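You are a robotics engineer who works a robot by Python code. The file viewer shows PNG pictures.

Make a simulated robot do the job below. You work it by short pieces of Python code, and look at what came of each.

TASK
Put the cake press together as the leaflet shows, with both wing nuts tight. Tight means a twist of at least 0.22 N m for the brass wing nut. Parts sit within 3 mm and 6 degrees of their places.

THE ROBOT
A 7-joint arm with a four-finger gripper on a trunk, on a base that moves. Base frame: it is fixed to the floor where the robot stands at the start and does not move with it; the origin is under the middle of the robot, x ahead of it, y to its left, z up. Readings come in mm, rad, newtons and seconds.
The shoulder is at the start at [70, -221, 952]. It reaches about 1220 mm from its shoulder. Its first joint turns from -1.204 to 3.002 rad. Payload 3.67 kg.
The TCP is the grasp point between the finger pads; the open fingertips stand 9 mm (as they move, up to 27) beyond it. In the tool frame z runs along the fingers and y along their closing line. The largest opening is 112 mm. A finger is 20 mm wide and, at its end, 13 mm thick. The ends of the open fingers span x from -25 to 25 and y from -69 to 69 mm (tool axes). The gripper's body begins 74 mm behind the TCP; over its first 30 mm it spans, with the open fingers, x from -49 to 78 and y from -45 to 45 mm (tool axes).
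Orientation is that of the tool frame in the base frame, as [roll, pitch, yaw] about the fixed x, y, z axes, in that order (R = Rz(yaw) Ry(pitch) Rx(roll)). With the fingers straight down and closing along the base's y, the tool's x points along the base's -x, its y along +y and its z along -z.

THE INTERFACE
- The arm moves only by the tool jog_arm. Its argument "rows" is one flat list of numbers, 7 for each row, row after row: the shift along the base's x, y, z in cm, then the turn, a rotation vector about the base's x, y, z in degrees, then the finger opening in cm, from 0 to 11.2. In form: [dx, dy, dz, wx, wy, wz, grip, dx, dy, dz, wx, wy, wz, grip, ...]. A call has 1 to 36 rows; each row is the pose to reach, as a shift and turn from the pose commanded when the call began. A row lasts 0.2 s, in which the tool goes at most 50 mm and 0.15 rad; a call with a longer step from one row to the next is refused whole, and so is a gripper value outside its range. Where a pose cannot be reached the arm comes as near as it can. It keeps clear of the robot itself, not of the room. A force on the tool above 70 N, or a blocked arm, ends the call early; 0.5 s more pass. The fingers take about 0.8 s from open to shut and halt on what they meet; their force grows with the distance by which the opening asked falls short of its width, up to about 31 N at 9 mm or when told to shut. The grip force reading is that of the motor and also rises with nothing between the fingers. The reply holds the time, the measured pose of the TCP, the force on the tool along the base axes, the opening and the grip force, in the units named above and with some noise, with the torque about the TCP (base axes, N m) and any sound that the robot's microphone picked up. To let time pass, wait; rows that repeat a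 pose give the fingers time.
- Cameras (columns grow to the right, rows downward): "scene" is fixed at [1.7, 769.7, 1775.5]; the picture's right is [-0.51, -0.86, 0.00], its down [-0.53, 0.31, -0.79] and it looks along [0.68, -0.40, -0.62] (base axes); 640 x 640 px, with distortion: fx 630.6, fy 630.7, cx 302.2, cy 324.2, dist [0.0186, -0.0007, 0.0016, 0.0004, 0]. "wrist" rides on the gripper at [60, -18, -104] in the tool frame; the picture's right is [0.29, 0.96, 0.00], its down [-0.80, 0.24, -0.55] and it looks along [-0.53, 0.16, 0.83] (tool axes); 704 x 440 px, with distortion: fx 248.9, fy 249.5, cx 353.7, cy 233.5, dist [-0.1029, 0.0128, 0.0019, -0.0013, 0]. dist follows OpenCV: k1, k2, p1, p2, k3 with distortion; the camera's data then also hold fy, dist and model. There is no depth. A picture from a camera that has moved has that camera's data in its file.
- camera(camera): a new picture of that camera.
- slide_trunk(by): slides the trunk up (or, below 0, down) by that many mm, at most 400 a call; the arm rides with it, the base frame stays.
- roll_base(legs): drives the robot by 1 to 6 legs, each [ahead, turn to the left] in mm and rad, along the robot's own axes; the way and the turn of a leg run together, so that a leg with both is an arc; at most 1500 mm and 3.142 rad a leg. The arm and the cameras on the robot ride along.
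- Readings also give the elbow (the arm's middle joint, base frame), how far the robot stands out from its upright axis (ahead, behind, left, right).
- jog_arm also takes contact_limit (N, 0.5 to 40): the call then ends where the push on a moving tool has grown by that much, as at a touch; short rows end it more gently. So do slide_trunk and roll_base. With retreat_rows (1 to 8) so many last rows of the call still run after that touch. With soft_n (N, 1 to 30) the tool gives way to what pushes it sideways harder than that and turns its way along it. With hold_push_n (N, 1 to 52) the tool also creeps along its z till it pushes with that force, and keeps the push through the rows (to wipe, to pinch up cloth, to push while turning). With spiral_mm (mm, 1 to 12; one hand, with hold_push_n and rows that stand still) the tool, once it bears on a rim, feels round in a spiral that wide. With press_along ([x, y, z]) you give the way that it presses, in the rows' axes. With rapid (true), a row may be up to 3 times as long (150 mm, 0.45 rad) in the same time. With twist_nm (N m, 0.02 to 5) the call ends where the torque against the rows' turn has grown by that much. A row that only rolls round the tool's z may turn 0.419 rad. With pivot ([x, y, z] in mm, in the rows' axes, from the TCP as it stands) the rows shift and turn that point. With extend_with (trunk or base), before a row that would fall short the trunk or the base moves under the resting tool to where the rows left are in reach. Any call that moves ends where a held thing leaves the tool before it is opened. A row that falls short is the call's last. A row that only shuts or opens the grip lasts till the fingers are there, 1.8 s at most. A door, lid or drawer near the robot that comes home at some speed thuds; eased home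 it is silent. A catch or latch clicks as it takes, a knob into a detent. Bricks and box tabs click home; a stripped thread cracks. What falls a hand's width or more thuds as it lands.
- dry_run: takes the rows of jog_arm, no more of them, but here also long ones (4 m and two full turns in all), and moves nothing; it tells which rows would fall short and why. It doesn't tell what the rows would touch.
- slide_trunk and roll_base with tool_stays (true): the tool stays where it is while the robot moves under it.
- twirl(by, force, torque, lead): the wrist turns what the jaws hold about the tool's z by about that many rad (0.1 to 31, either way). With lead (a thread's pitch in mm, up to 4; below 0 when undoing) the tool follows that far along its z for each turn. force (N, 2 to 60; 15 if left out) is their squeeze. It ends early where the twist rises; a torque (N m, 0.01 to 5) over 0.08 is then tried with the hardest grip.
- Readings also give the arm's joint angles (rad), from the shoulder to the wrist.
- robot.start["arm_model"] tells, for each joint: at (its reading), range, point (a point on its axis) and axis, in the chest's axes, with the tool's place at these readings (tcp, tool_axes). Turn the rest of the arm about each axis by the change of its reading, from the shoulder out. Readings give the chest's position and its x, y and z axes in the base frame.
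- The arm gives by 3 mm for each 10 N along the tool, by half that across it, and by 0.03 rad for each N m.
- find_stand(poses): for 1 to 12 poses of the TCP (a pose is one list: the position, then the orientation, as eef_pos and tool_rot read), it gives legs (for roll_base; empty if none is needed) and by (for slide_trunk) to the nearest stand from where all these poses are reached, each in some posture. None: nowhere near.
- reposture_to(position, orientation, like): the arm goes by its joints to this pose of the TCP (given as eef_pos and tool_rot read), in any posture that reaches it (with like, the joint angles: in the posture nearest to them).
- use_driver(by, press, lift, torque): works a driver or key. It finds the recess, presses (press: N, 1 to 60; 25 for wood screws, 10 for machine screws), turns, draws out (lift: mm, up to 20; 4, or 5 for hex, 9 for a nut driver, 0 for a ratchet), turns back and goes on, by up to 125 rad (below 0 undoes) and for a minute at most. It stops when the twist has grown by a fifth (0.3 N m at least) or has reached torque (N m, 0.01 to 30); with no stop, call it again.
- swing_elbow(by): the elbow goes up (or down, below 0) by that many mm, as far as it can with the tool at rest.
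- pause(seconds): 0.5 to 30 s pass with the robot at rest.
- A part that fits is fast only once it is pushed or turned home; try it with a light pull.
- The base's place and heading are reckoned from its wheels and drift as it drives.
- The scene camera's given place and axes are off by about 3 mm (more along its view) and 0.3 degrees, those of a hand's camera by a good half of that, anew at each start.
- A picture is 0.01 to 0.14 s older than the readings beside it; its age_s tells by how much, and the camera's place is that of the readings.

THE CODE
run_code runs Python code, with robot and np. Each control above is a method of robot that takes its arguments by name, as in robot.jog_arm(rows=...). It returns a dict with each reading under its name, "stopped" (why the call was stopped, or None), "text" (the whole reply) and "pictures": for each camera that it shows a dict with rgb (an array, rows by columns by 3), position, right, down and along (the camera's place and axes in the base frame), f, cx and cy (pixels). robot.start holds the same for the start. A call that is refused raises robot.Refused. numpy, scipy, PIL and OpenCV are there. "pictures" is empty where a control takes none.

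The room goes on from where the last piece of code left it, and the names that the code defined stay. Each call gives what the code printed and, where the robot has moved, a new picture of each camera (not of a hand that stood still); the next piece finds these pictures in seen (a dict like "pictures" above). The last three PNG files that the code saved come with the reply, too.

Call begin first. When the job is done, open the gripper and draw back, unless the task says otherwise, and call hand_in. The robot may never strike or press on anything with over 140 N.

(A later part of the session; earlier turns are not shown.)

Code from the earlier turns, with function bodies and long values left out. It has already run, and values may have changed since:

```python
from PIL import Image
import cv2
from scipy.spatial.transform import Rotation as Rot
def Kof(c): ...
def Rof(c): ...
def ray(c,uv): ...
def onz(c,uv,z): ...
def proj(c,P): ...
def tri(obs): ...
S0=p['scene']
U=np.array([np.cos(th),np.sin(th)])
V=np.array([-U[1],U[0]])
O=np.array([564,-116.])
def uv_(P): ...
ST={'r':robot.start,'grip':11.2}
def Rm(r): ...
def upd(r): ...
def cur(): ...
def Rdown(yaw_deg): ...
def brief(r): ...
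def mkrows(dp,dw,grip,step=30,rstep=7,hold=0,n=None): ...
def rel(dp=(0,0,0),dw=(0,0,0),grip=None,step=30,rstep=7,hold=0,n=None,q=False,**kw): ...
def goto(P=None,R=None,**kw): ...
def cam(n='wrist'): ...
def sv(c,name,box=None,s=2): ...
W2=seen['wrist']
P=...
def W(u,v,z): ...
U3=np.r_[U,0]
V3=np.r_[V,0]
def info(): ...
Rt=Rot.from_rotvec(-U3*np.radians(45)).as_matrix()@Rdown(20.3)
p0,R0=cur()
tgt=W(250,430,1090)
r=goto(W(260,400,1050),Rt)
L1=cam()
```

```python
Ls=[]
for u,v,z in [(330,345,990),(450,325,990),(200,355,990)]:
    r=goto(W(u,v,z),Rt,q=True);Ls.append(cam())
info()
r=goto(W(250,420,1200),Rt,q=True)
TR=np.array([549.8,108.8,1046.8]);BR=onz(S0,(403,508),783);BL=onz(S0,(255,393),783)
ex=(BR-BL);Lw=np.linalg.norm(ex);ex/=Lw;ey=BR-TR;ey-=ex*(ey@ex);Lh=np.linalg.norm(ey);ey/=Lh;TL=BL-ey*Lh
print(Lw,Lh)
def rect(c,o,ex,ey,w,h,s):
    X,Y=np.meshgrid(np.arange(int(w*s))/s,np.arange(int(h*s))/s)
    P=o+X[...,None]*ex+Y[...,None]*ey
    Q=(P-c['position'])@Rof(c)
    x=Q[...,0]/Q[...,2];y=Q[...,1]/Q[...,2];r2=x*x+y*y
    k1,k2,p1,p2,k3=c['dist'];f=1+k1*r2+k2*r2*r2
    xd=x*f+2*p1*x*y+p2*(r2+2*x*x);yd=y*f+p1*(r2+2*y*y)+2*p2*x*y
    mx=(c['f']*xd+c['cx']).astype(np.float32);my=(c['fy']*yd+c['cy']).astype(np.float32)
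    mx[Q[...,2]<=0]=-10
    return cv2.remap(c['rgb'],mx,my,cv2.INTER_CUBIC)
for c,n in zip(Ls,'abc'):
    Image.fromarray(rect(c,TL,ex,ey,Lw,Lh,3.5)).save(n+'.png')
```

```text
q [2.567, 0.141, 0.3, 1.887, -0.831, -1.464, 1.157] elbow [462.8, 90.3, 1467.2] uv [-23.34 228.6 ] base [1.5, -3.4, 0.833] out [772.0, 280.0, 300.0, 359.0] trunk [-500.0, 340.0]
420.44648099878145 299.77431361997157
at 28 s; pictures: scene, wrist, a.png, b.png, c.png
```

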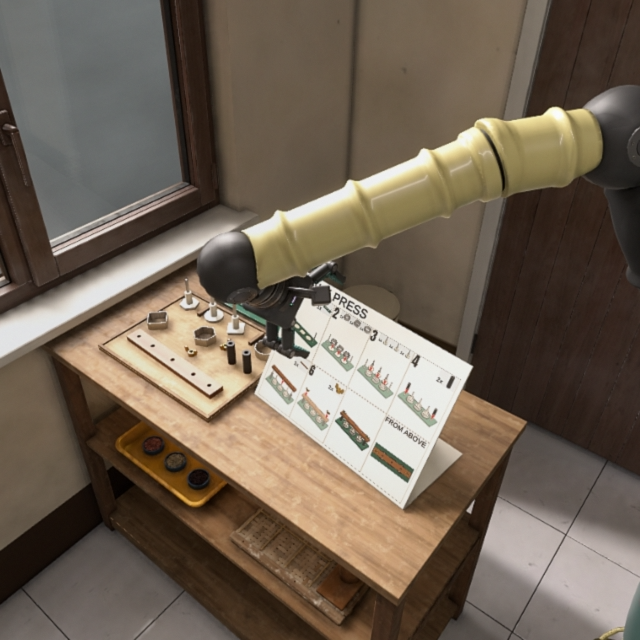

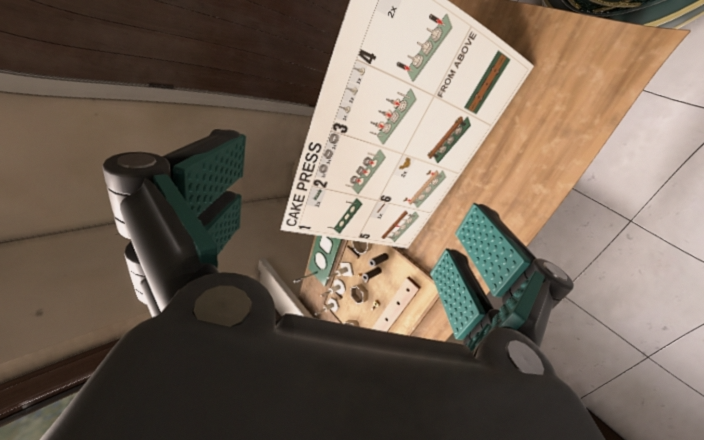

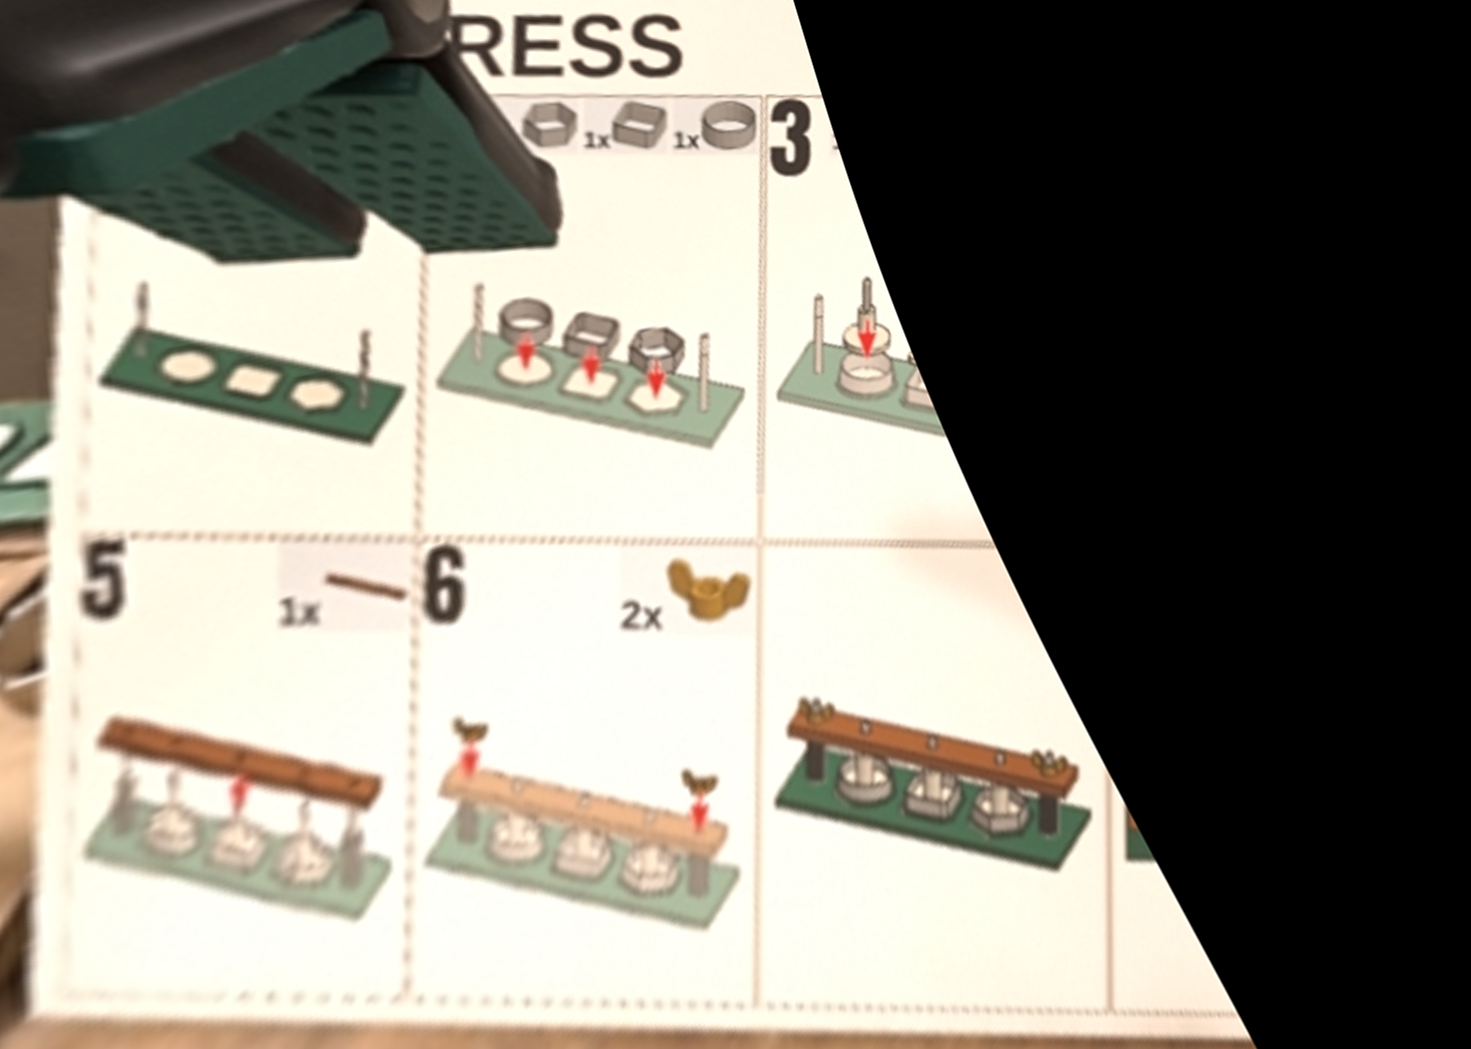

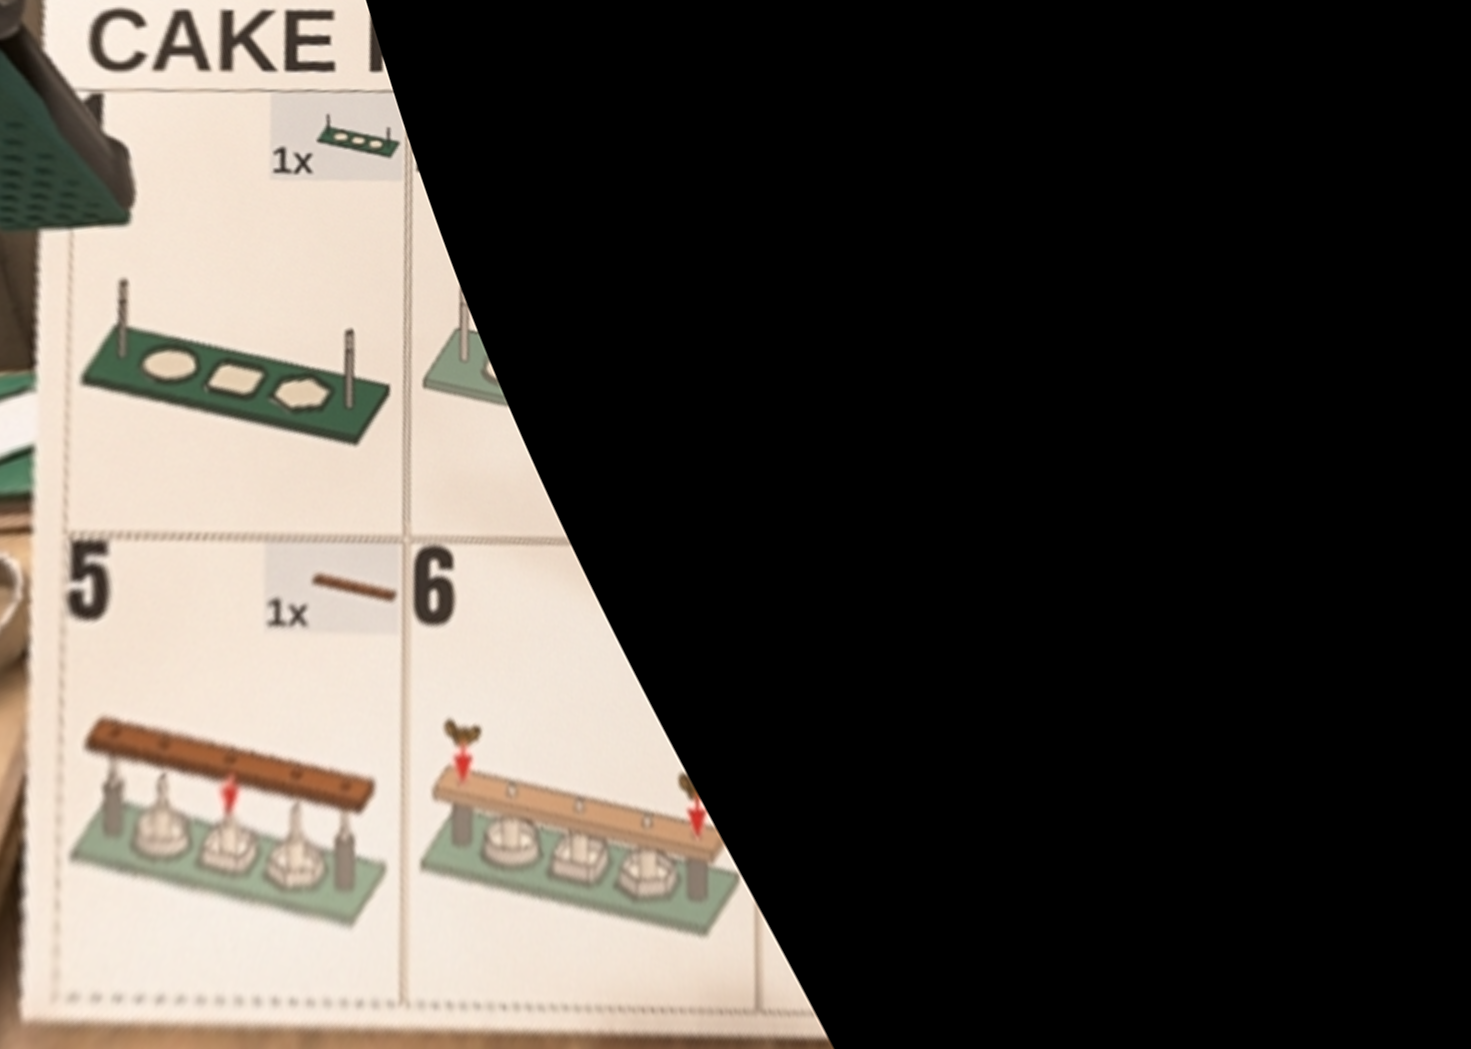

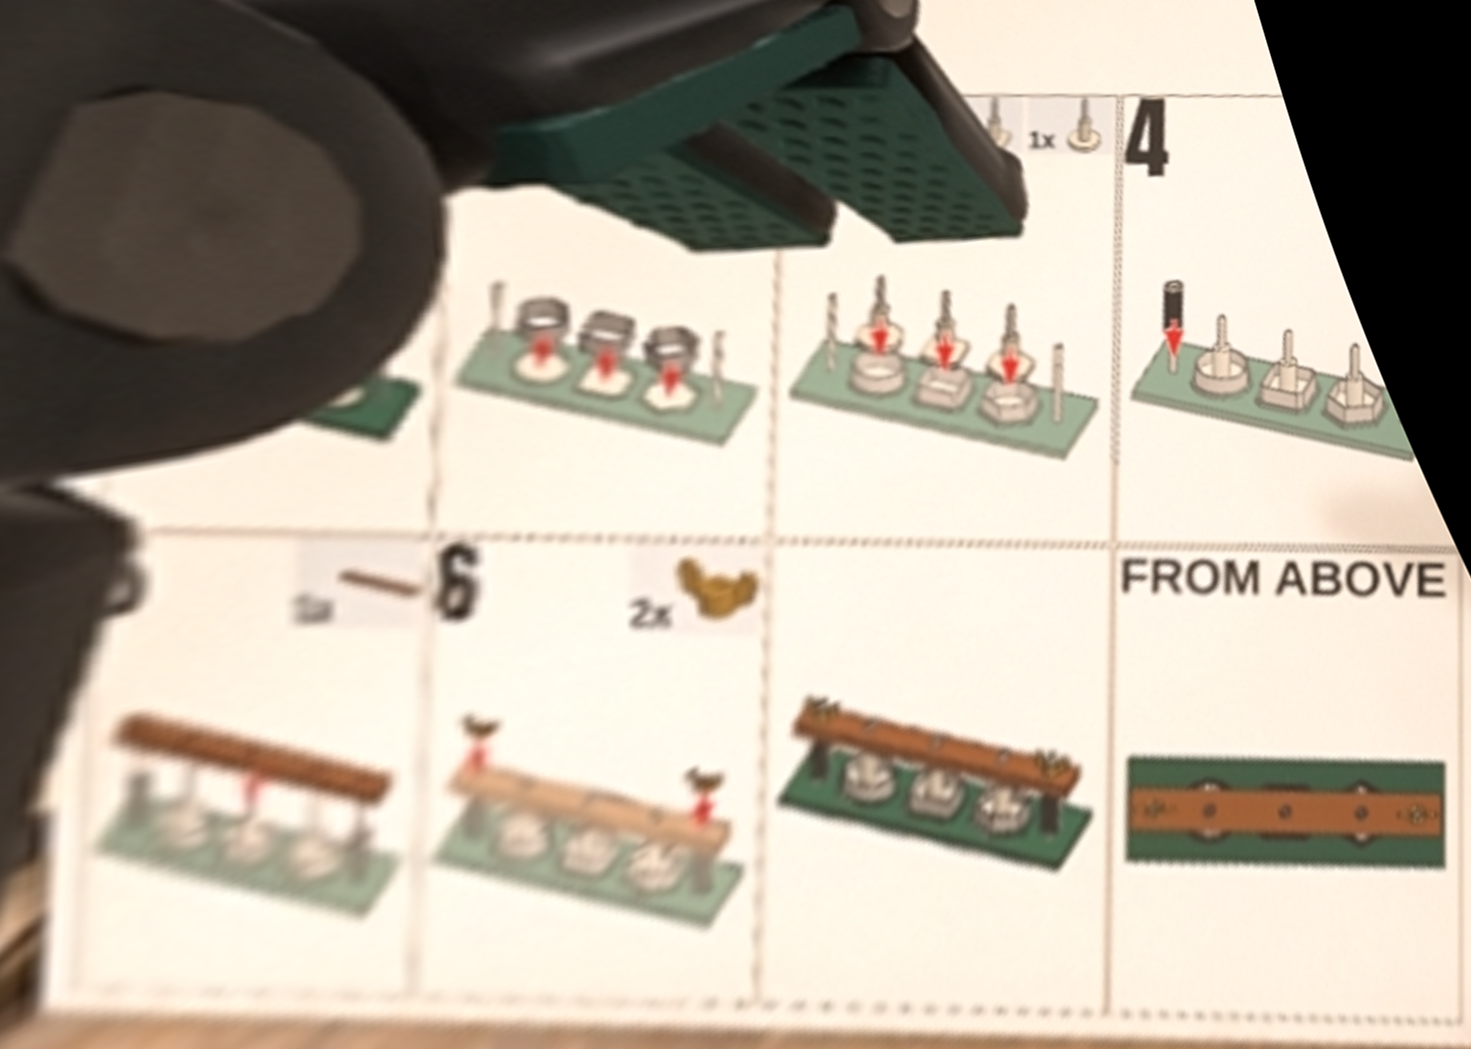

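```python
def rf(x,y,z):
    bx,by,h=ST['r']['robot x, y, heading']
    return np.array([bx+x*np.cos(h)-y*np.sin(h),by+x*np.sin(h)+y*np.cos(h),z])
def binfo():
    bx,by,h=ST['r']['robot x, y, heading'];print('base uv',uv_(np.array([bx,by])),'head',np.degrees(h)-20.3)
r=goto(rf(660,-200,1200),Rdown(47.7));info()
r=upd(robot.roll_base(legs=[[0,float(np.radians(120.3)-0.833)]]));brief(r);info();binfo()
```

```text
t 29.6 pos [593.6, 350.4, 1202.2] yaw 47.3 zax [-0.0, -0.005, -1.0] F [0.9, 0.3, -0.2] T [-0.03, 0.02, 0.01] w 112.0 gf 0.1 stop None
    joints allow a turn about the tool's z of: [2.793, -4.014]
q [2.787, 0.524, 0.606, 1.751, -0.632, -1.414, 0.628] elbow [516.8, -120.4, 1472.7] uv [-45.79  12.25] base [1.5, -3.4, 0.833] out [718.0, 280.0, 300.0, 560.0] trunk [-500.0, 340.0]
t 33.4 pos [-172.6, 667.6, 1202.4] yaw 121.4 zax [0.005, -0.002, -1.0] F [-1.2, 0.4, -0.3] T [-0.05, 0.01, 0.01] w 112.0 gf 0.0 stop None
q [2.789, 0.524, 0.606, 1.752, -0.632, -1.412, 0.627] elbow [257.0, 466.1, 1474.4] uv [-85.98 652.45] base [-2.1, -3.2, 2.128] out [718.0, 280.0, 300.0, 560.0] trunk [-500.0, 340.0]
base uv [-491.8   302.19] head 101.6254188038392
at 33 s; pictures: scene, wrist
```

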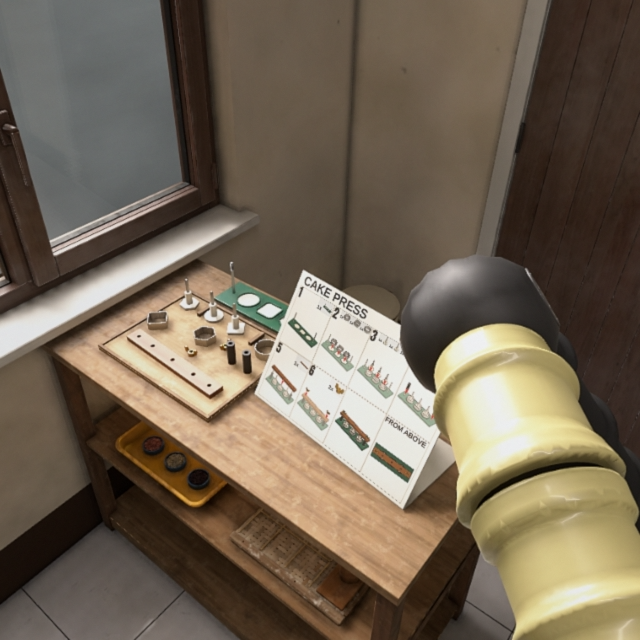

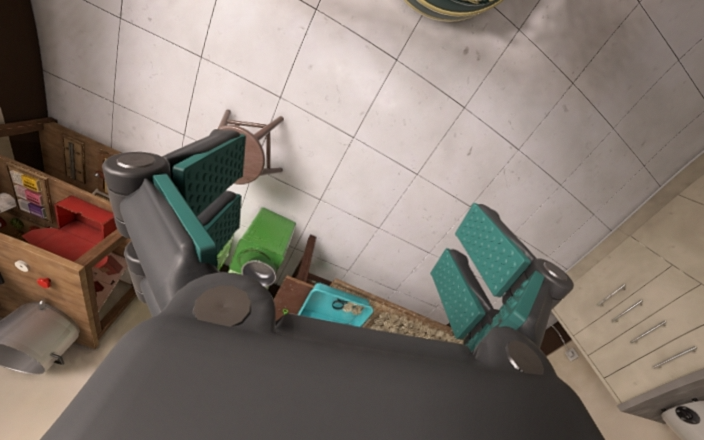

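```python
r=upd(robot.roll_base(legs=[[-680,0]]));brief(r);info();binfo()
h=ST['r']['robot x, y, heading'][2]
r=upd(robot.roll_base(legs=[[0,float(np.radians(160.3)-h)]]));brief(r);info();binfo()
```

```text
t 37.3 pos [187.7, 93.6, 1202.0] yaw 121.3 zax [0.003, -0.003, -1.0] F [0.1, 0.3, -1.1] T [-0.03, 0.01, 0.0] w 112.0 gf 0.0 stop None
q [2.789, 0.524, 0.604, 1.752, -0.63, -1.41, 0.628] elbow [620.0, -112.1, 1474.8] uv [ 53.87 -15.77] base [362.3, -568.9, 2.127] out [718.0, 280.0, 300.0, 561.0] trunk [-499.0, 341.0]
base uv [-346.3  -354.79] head 101.56812302432608
t 39.7 pos [-188.2, -158.4, 1202.2] yaw 159.8 zax [0.005, -0.001, -1.0] F [-0.4, -0.5, 0.2] T [0.02, -0.01, 0.01] w 112.0 gf 0.0 stop None
q [2.789, 0.522, 0.604, 1.751, -0.63, -1.41, 0.627] elbow [277.5, -50.0, 1472.8] uv [-245.81  161.3 ] base [364.5, -576.9, 2.792] out [718.0, 280.0, 300.0, 560.0] trunk [-500.0, 340.0]
base uv [-347.01 -363.06] head 139.66981640052583
at 40 s; pictures: scene, wrist
```

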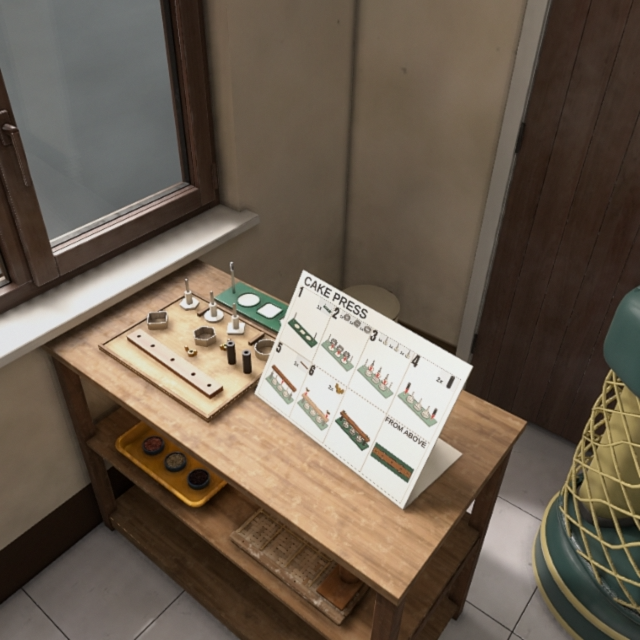

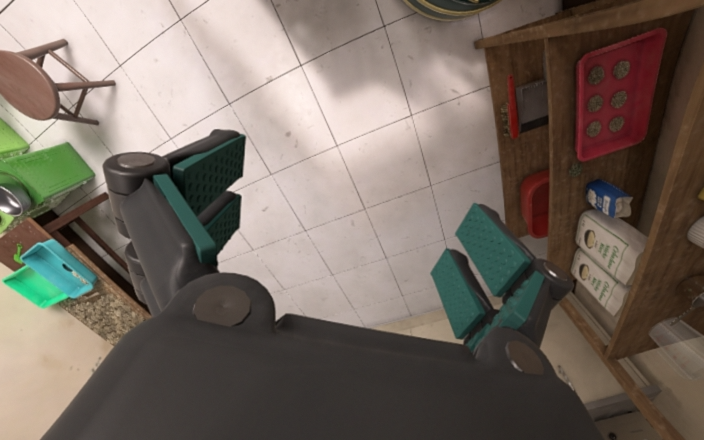

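```python
W3=seen['wrist']
P=onz(W3,(478,45),0);print(P,uv_(P))
for z in (400,600,700,800,900,1000):
    print(z,uv_(onz(W3,(704,5),z)),uv_(onz(W3,(612,355),z)),uv_(onz(W3,(548,35),z)))
for uv in [(103,80+3),(65,42)]:
    P=onz(W3,uv,0);print(uv_(P))
```

```text
[ -13.3  -730.03    0.  ] [-754.47 -375.61]
400 [-870.3  -916.03] [-3146.82 -1014.84] [-773.39 -429.44]
600 [-824.71 -670.82] [-2599.4   -747.85] [-749.16 -291.49]
700 [-801.91 -548.21] [-2325.7   -614.35] [-737.05 -222.51]
800 [-779.12 -425.6 ] [-2051.99  -480.85] [-724.93 -153.54]
900 [-756.32 -303.  ] [-1778.28  -347.35] [-712.82  -84.56]
1000 [-733.53 -180.39] [-1504.58  -213.86] [-700.7   -15.58]
[-111.17 1324.79]
[ 110.48 1353.56]
at 40 s; pictures: none, as the robot has not moved
```

```python
h=ST['r']['robot x, y, heading'][2]
r=upd(robot.roll_base(legs=[[0,float(np.radians(198.8)-h)]]));binfo()
r=upd(robot.roll_base(legs=[[-350,0]]));brief(r);info();binfo()
```

```text
base uv [-351.16 -362.16] head -181.81680244737908
t 44.3 pos [-1.8, -481.9, 1201.1] yaw -162.0 zax [0.005, 0.003, -1.0] F [-0.3, 0.2, 0.0] T [0.01, -0.05, -0.02] w 112.0 gf 0.0 stop None
q [2.789, 0.522, 0.602, 1.751, -0.63, -1.41, 0.625] elbow [299.0, -109.6, 1473.7] uv [-246.32   97.94] base [693.1, -473.3, -2.824] out [720.0, 280.0, 300.0, 560.0] trunk [-499.0, 341.0]
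base uv [  -2.88 -379.9 ] head -182.1032813449445
at 44 s; pictures: scene, wrist
```

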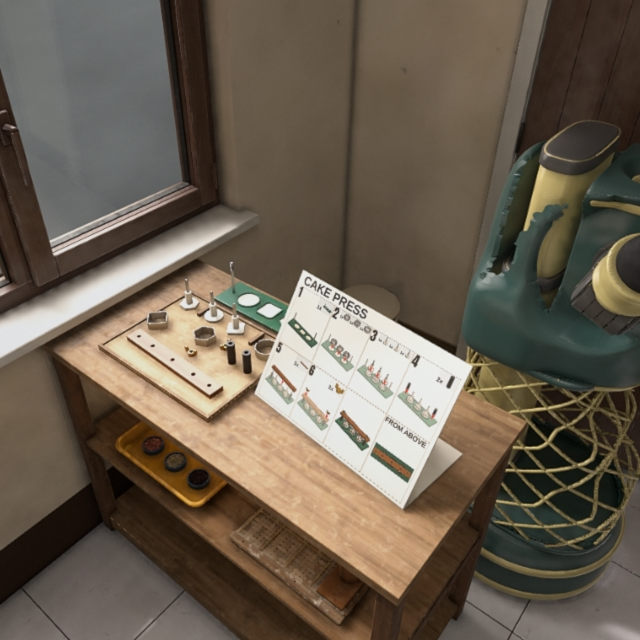

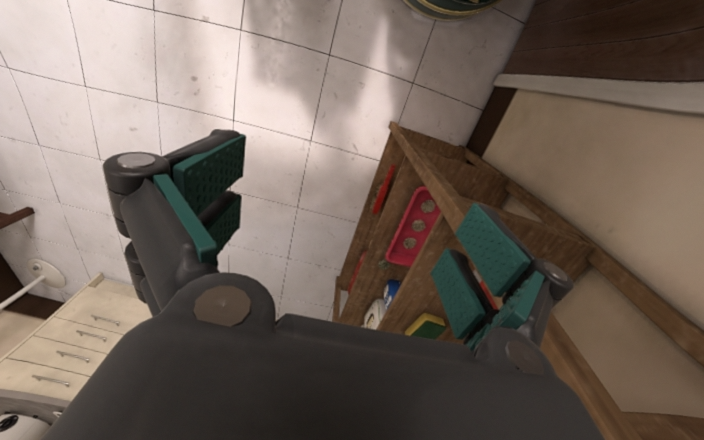

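```python
W3=seen['wrist']
for uv in [(497,78),(466,146),(391,125)]:
    print(uv_(onz(W3,uv,0)))
r=upd(robot.slide_trunk(by=130))
r=upd(robot.roll_base(legs=[[0,0.03],[-370,0]]));brief(r);info();binfo()
```

```text
[-405.92 -787.69]
[-747.74 -784.66]
[-756.8  -367.77]
t 49.2 pos [339.2, -375.0, 1330.2] yaw -160.5 zax [0.004, 0.003, -1.0] F [0.6, 0.0, -0.9] T [0.0, -0.04, 0.0] w 112.0 gf 0.0 stop None
q [2.789, 0.522, 0.6, 1.751, -0.628, -1.408, 0.625] elbow [630.0, 3.5, 1601.6] uv [103.36  89.18] base [1031.4, -339.7, -2.793] out [720.0, 280.0, 300.0, 559.0] trunk [-629.0, 211.0]
base uv [ 360.76 -371.96] head -180.32711218003894
at 49 s; pictures: scene, wrist
```

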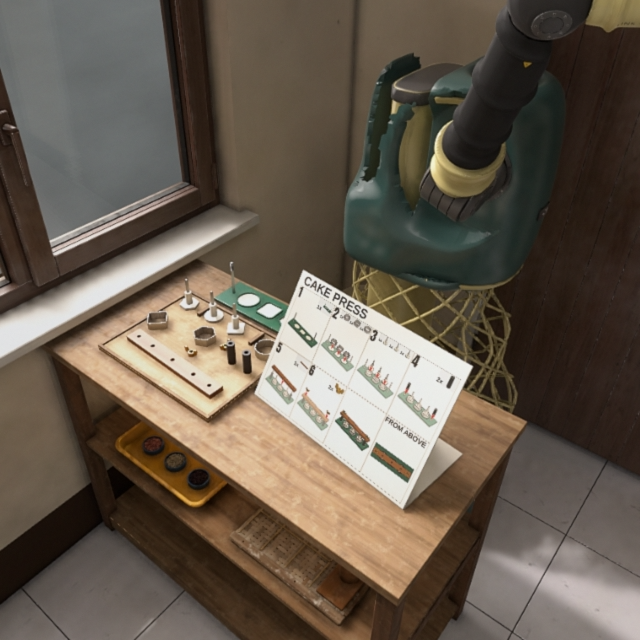

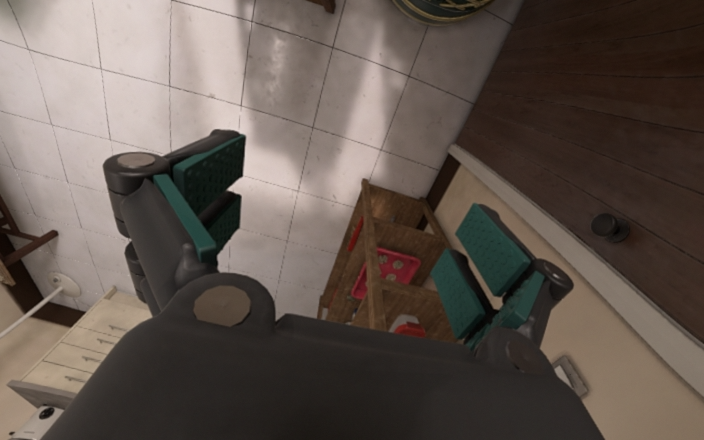

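```python
r=upd(robot.roll_base(legs=[[0,float(np.radians(-100))]]));brief(r);info();binfo()
```

```text
t 53.7 pos [1108.8, 342.7, 1331.1] yaw 100.3 zax [-0.0, -0.003, -1.0] F [-0.8, 0.2, -0.2] T [-0.02, 0.01, 0.0] w 112.0 gf 0.1 stop None
q [2.791, 0.522, 0.599, 1.752, -0.628, -1.407, 0.623] elbow [1436.1, -6.3, 1604.6] uv [ 855.99 -199.68] base [1031.6, -344.2, 1.76] out [718.0, 280.0, 300.0, 559.0] trunk [-629.0, 211.0]
base uv [ 359.39 -376.25] head 80.54057194302489
at 54 s; pictures: scene, wrist
```

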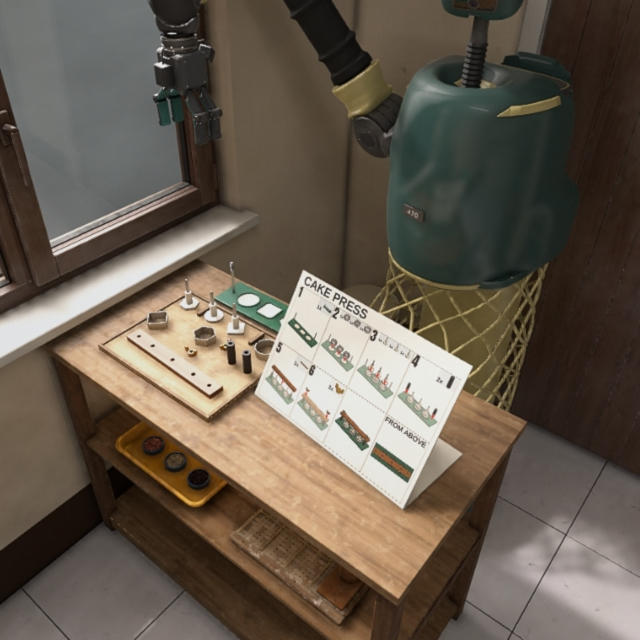

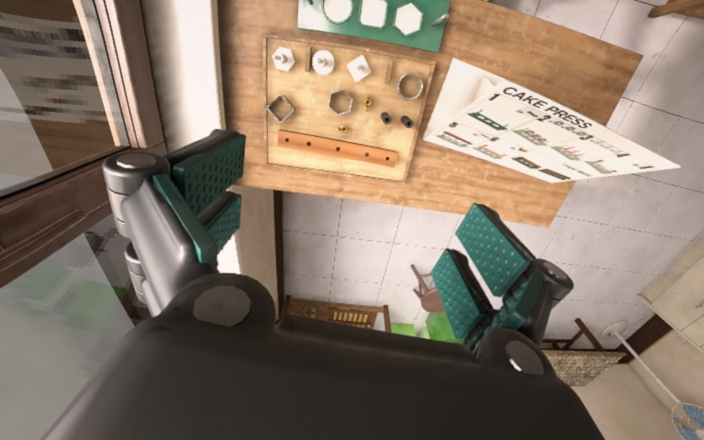

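```python
W4=seen['wrist']
r=goto(W(700,280,1150),Rdown(110.3));info()
A1=cam()
r=goto(W(720,250,1000),Rdown(110.3));info()
A2=cam();sv(A2,'a.png')
```

```text
t 56.3 pos [1126.2, 391.4, 1148.3] yaw 110.4 zax [-0.0, -0.001, -1.0] F [0.2, 0.4, 0.4] T [-0.04, 0.07, -0.01] w 112.0 gf 0.0 stop None
    joints allow a turn about the tool's z of: [3.491, -3.665]
q [2.587, 0.564, 0.532, 1.854, -0.808, -1.143, 0.496] elbow [1443.4, 75.7, 1547.8] uv [ 891.29 -125.3 ] base [1031.6, -344.2, 1.76] out [768.0, 280.0, 300.0, 580.0] trunk [-629.0, 211.0]
t 58.0 pos [1150.5, 368.9, 1001.0] yaw 110.4 zax [-0.0, -0.001, -1.0] F [0.9, 0.8, 0.8] T [0.01, 0.0, -0.01] w 112.0 gf 0.1 stop None
    joints allow a turn about the tool's z of: [3.665, -3.665]
q [2.468, 0.579, 0.422, 1.99, -0.972, -0.895, 0.586] elbow [1446.7, 115.9, 1507.9] uv [908.33 -88.74] base [1031.7, -344.2, 1.76] out [744.0, 280.0, 300.0, 589.0] trunk [-629.0, 211.0]
at 58 s; pictures: scene, wrist, a.png
```

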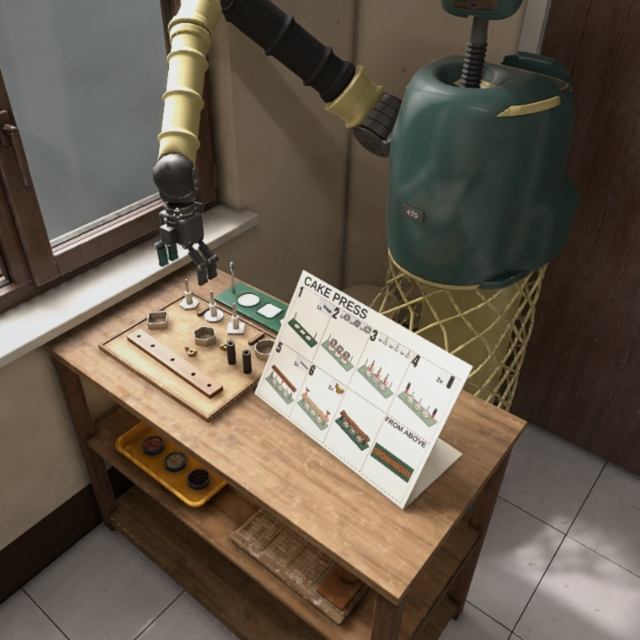

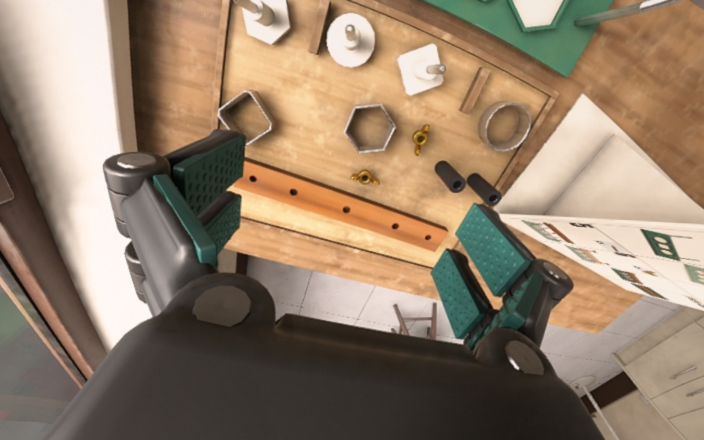

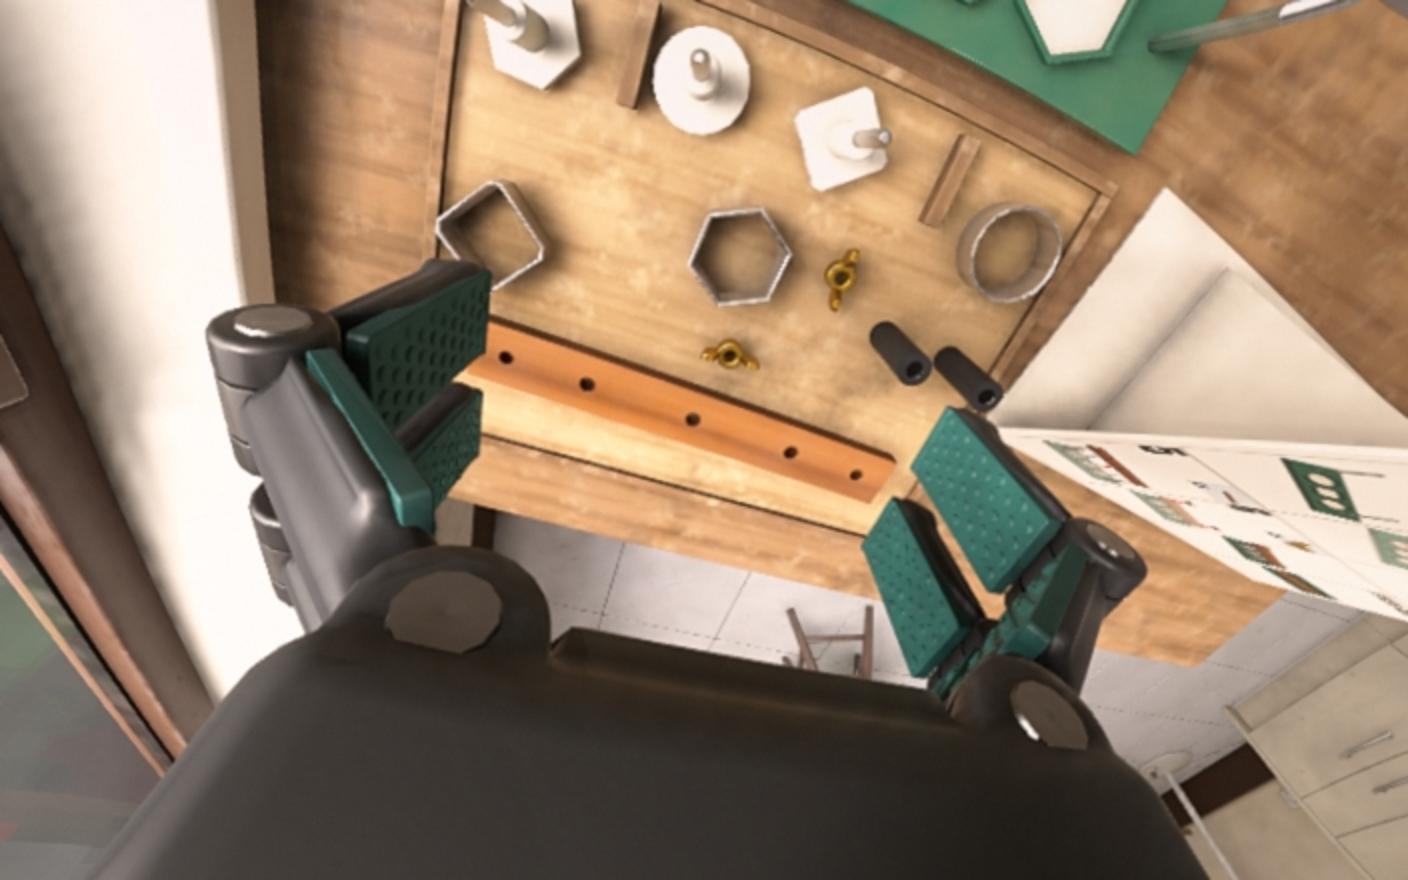

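```python
r=goto(W(690,280,1280),Rdown(100.3));info()
r=upd(robot.roll_base(legs=[[0,float(np.radians(95))],[150,0],[0,float(np.radians(-95))]]));brief(r);info();binfo()
```

```text
t 60.5 pos [1114.1, 383.8, 1281.7] yaw 100.0 zax [0.002, 0.004, -1.0] F [-0.2, -1.0, 0.6] T [0.0, -0.01, -0.01] w 112.0 gf 0.1 stop None
    joints allow a turn about the tool's z of: [3.142, -3.84]
q [2.712, 0.515, 0.569, 1.731, -0.672, -1.333, 0.606] elbow [1428.0, 27.4, 1591.2] uv [ 860.09 -165.26] base [1031.7, -344.2, 1.76] out [757.0, 280.0, 300.0, 557.0] trunk [-629.0, 211.0]
t 69.6 pos [973.7, 351.0, 1281.0] yaw 100.0 zax [0.004, 0.001, -1.0] F [0.6, 0.5, -0.6] T [-0.01, 0.03, -0.05] w 112.0 gf 0.1 stop None
q [2.712, 0.511, 0.565, 1.731, -0.668, -1.332, 0.602] elbow [1288.0, 0.2, 1588.9] uv [ 719.35 -142.2 ] base [888.6, -371.9, 1.758] out [757.0, 280.0, 300.0, 556.0] trunk [-628.0, 212.0]
base uv [ 215.66 -352.62] head 80.42598038399872
at 70 s; pictures: scene, wrist
```

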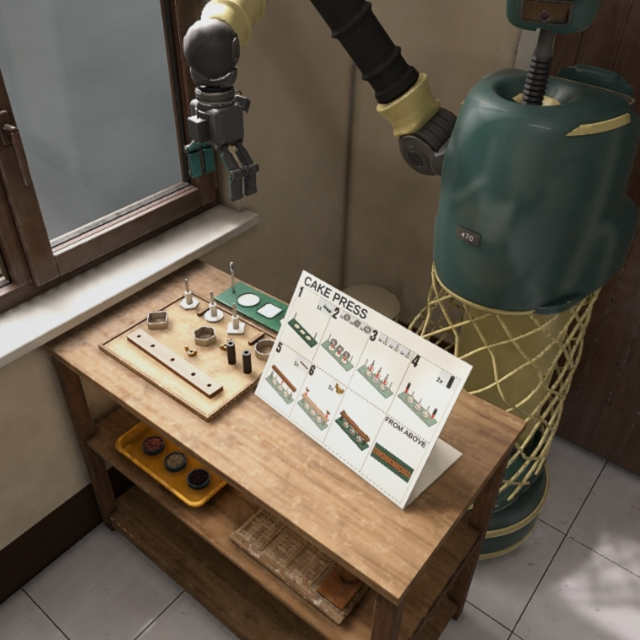

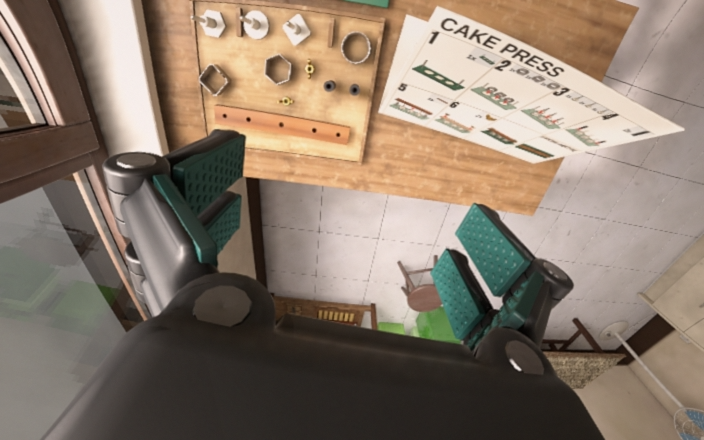

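```python
def snap(n=2):
    r=upd(robot.pause(seconds=0.5))
    cs=[cam() for i in range(n)]
    c=dict(cs[0]);c['rgb']=np.mean([x['rgb'] for x in cs],0).round().astype(np.uint8)
    c['position']=np.mean([x['position'] for x in cs],0)
    Rc=Rot.from_matrix([Rof(x) for x in cs]).mean().as_matrix()
    c['right'],c['down'],c['along']=Rc.T
    c['tcp'],c['Rt']=cur();c['w']=r['grip_width']
    c['sd']=np.std([x['position'] for x in cs],0)
    return c
r=goto(W(720,250,1150),Rdown(110.3),q=True);info()
C=[]
for u,v,z,yaw in [(720,270,1000,110),(720,110,1000,110),(760,150,1000,20),(720,150,1000,-50)]:
    r=goto(W(u,v,z),Rdown(yaw),q=True);info();C.append(snap(3));c=C[-1]
    print(c['sd'],c['Rt'].T@(c['position']-c['tcp']))
sv(C[1],'a.png');sv(C[2],'b.png');sv(C[3],'c.png')
```

```text
q [2.709, 0.805, 0.375, 1.845, -0.929, -1.248, 0.312] elbow [1417.1, -15.5, 1501.4] uv [ 834.98 -201.71] base [888.6, -371.9, 1.759] out [741.0, 280.0, 300.0, 685.0] trunk [-628.0, 212.0]
q [2.491, 0.777, 0.34, 1.869, -1.044, -1.007, 0.382] elbow [1398.2, 56.9, 1462.2] uv [ 842.37 -127.25] base [888.7, -371.9, 1.759] out [767.0, 280.0, 300.0, 675.0] trunk [-628.0, 212.0]
[0. 0. 0.] [  59.27  -17.97 -105.9 ]
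q [2.862, 0.951, 0.054, 2.217, -1.204, -1.023, 0.487] elbow [1486.4, -68.1, 1462.8] uv [ 881.73 -275.09] base [888.6, -371.8, 1.759] out [610.0, 280.0, 300.0, 743.0] trunk [-628.0, 212.0]
[0. 0. 0.] [  60.17  -18.15 -106.11]
q [2.782, 0.689, -0.072, 2.082, -0.913, -0.803, 1.784] elbow [1389.0, -30.1, 1544.1] uv [ 803.56 -205.66] base [888.6, -371.8, 1.759] out [671.0, 280.0, 300.0, 647.0] trunk [-628.0, 212.0]
[0. 0. 0.] [  60.01  -18.62 -105.51]
q [2.717, 0.321, -0.225, 2.131, -0.375, -0.553, 2.616] elbow [1220.5, -1.7, 1613.4] uv [ 655.38 -120.56] base [888.7, -371.9, 1.759] out [651.0, 280.0, 300.0, 493.0] trunk [-628.0, 212.0]
[0. 0. 0.] [  59.35  -19.54 -105.73]
at 84 s; pictures: scene, wrist, a.png, b.png, c.png
```

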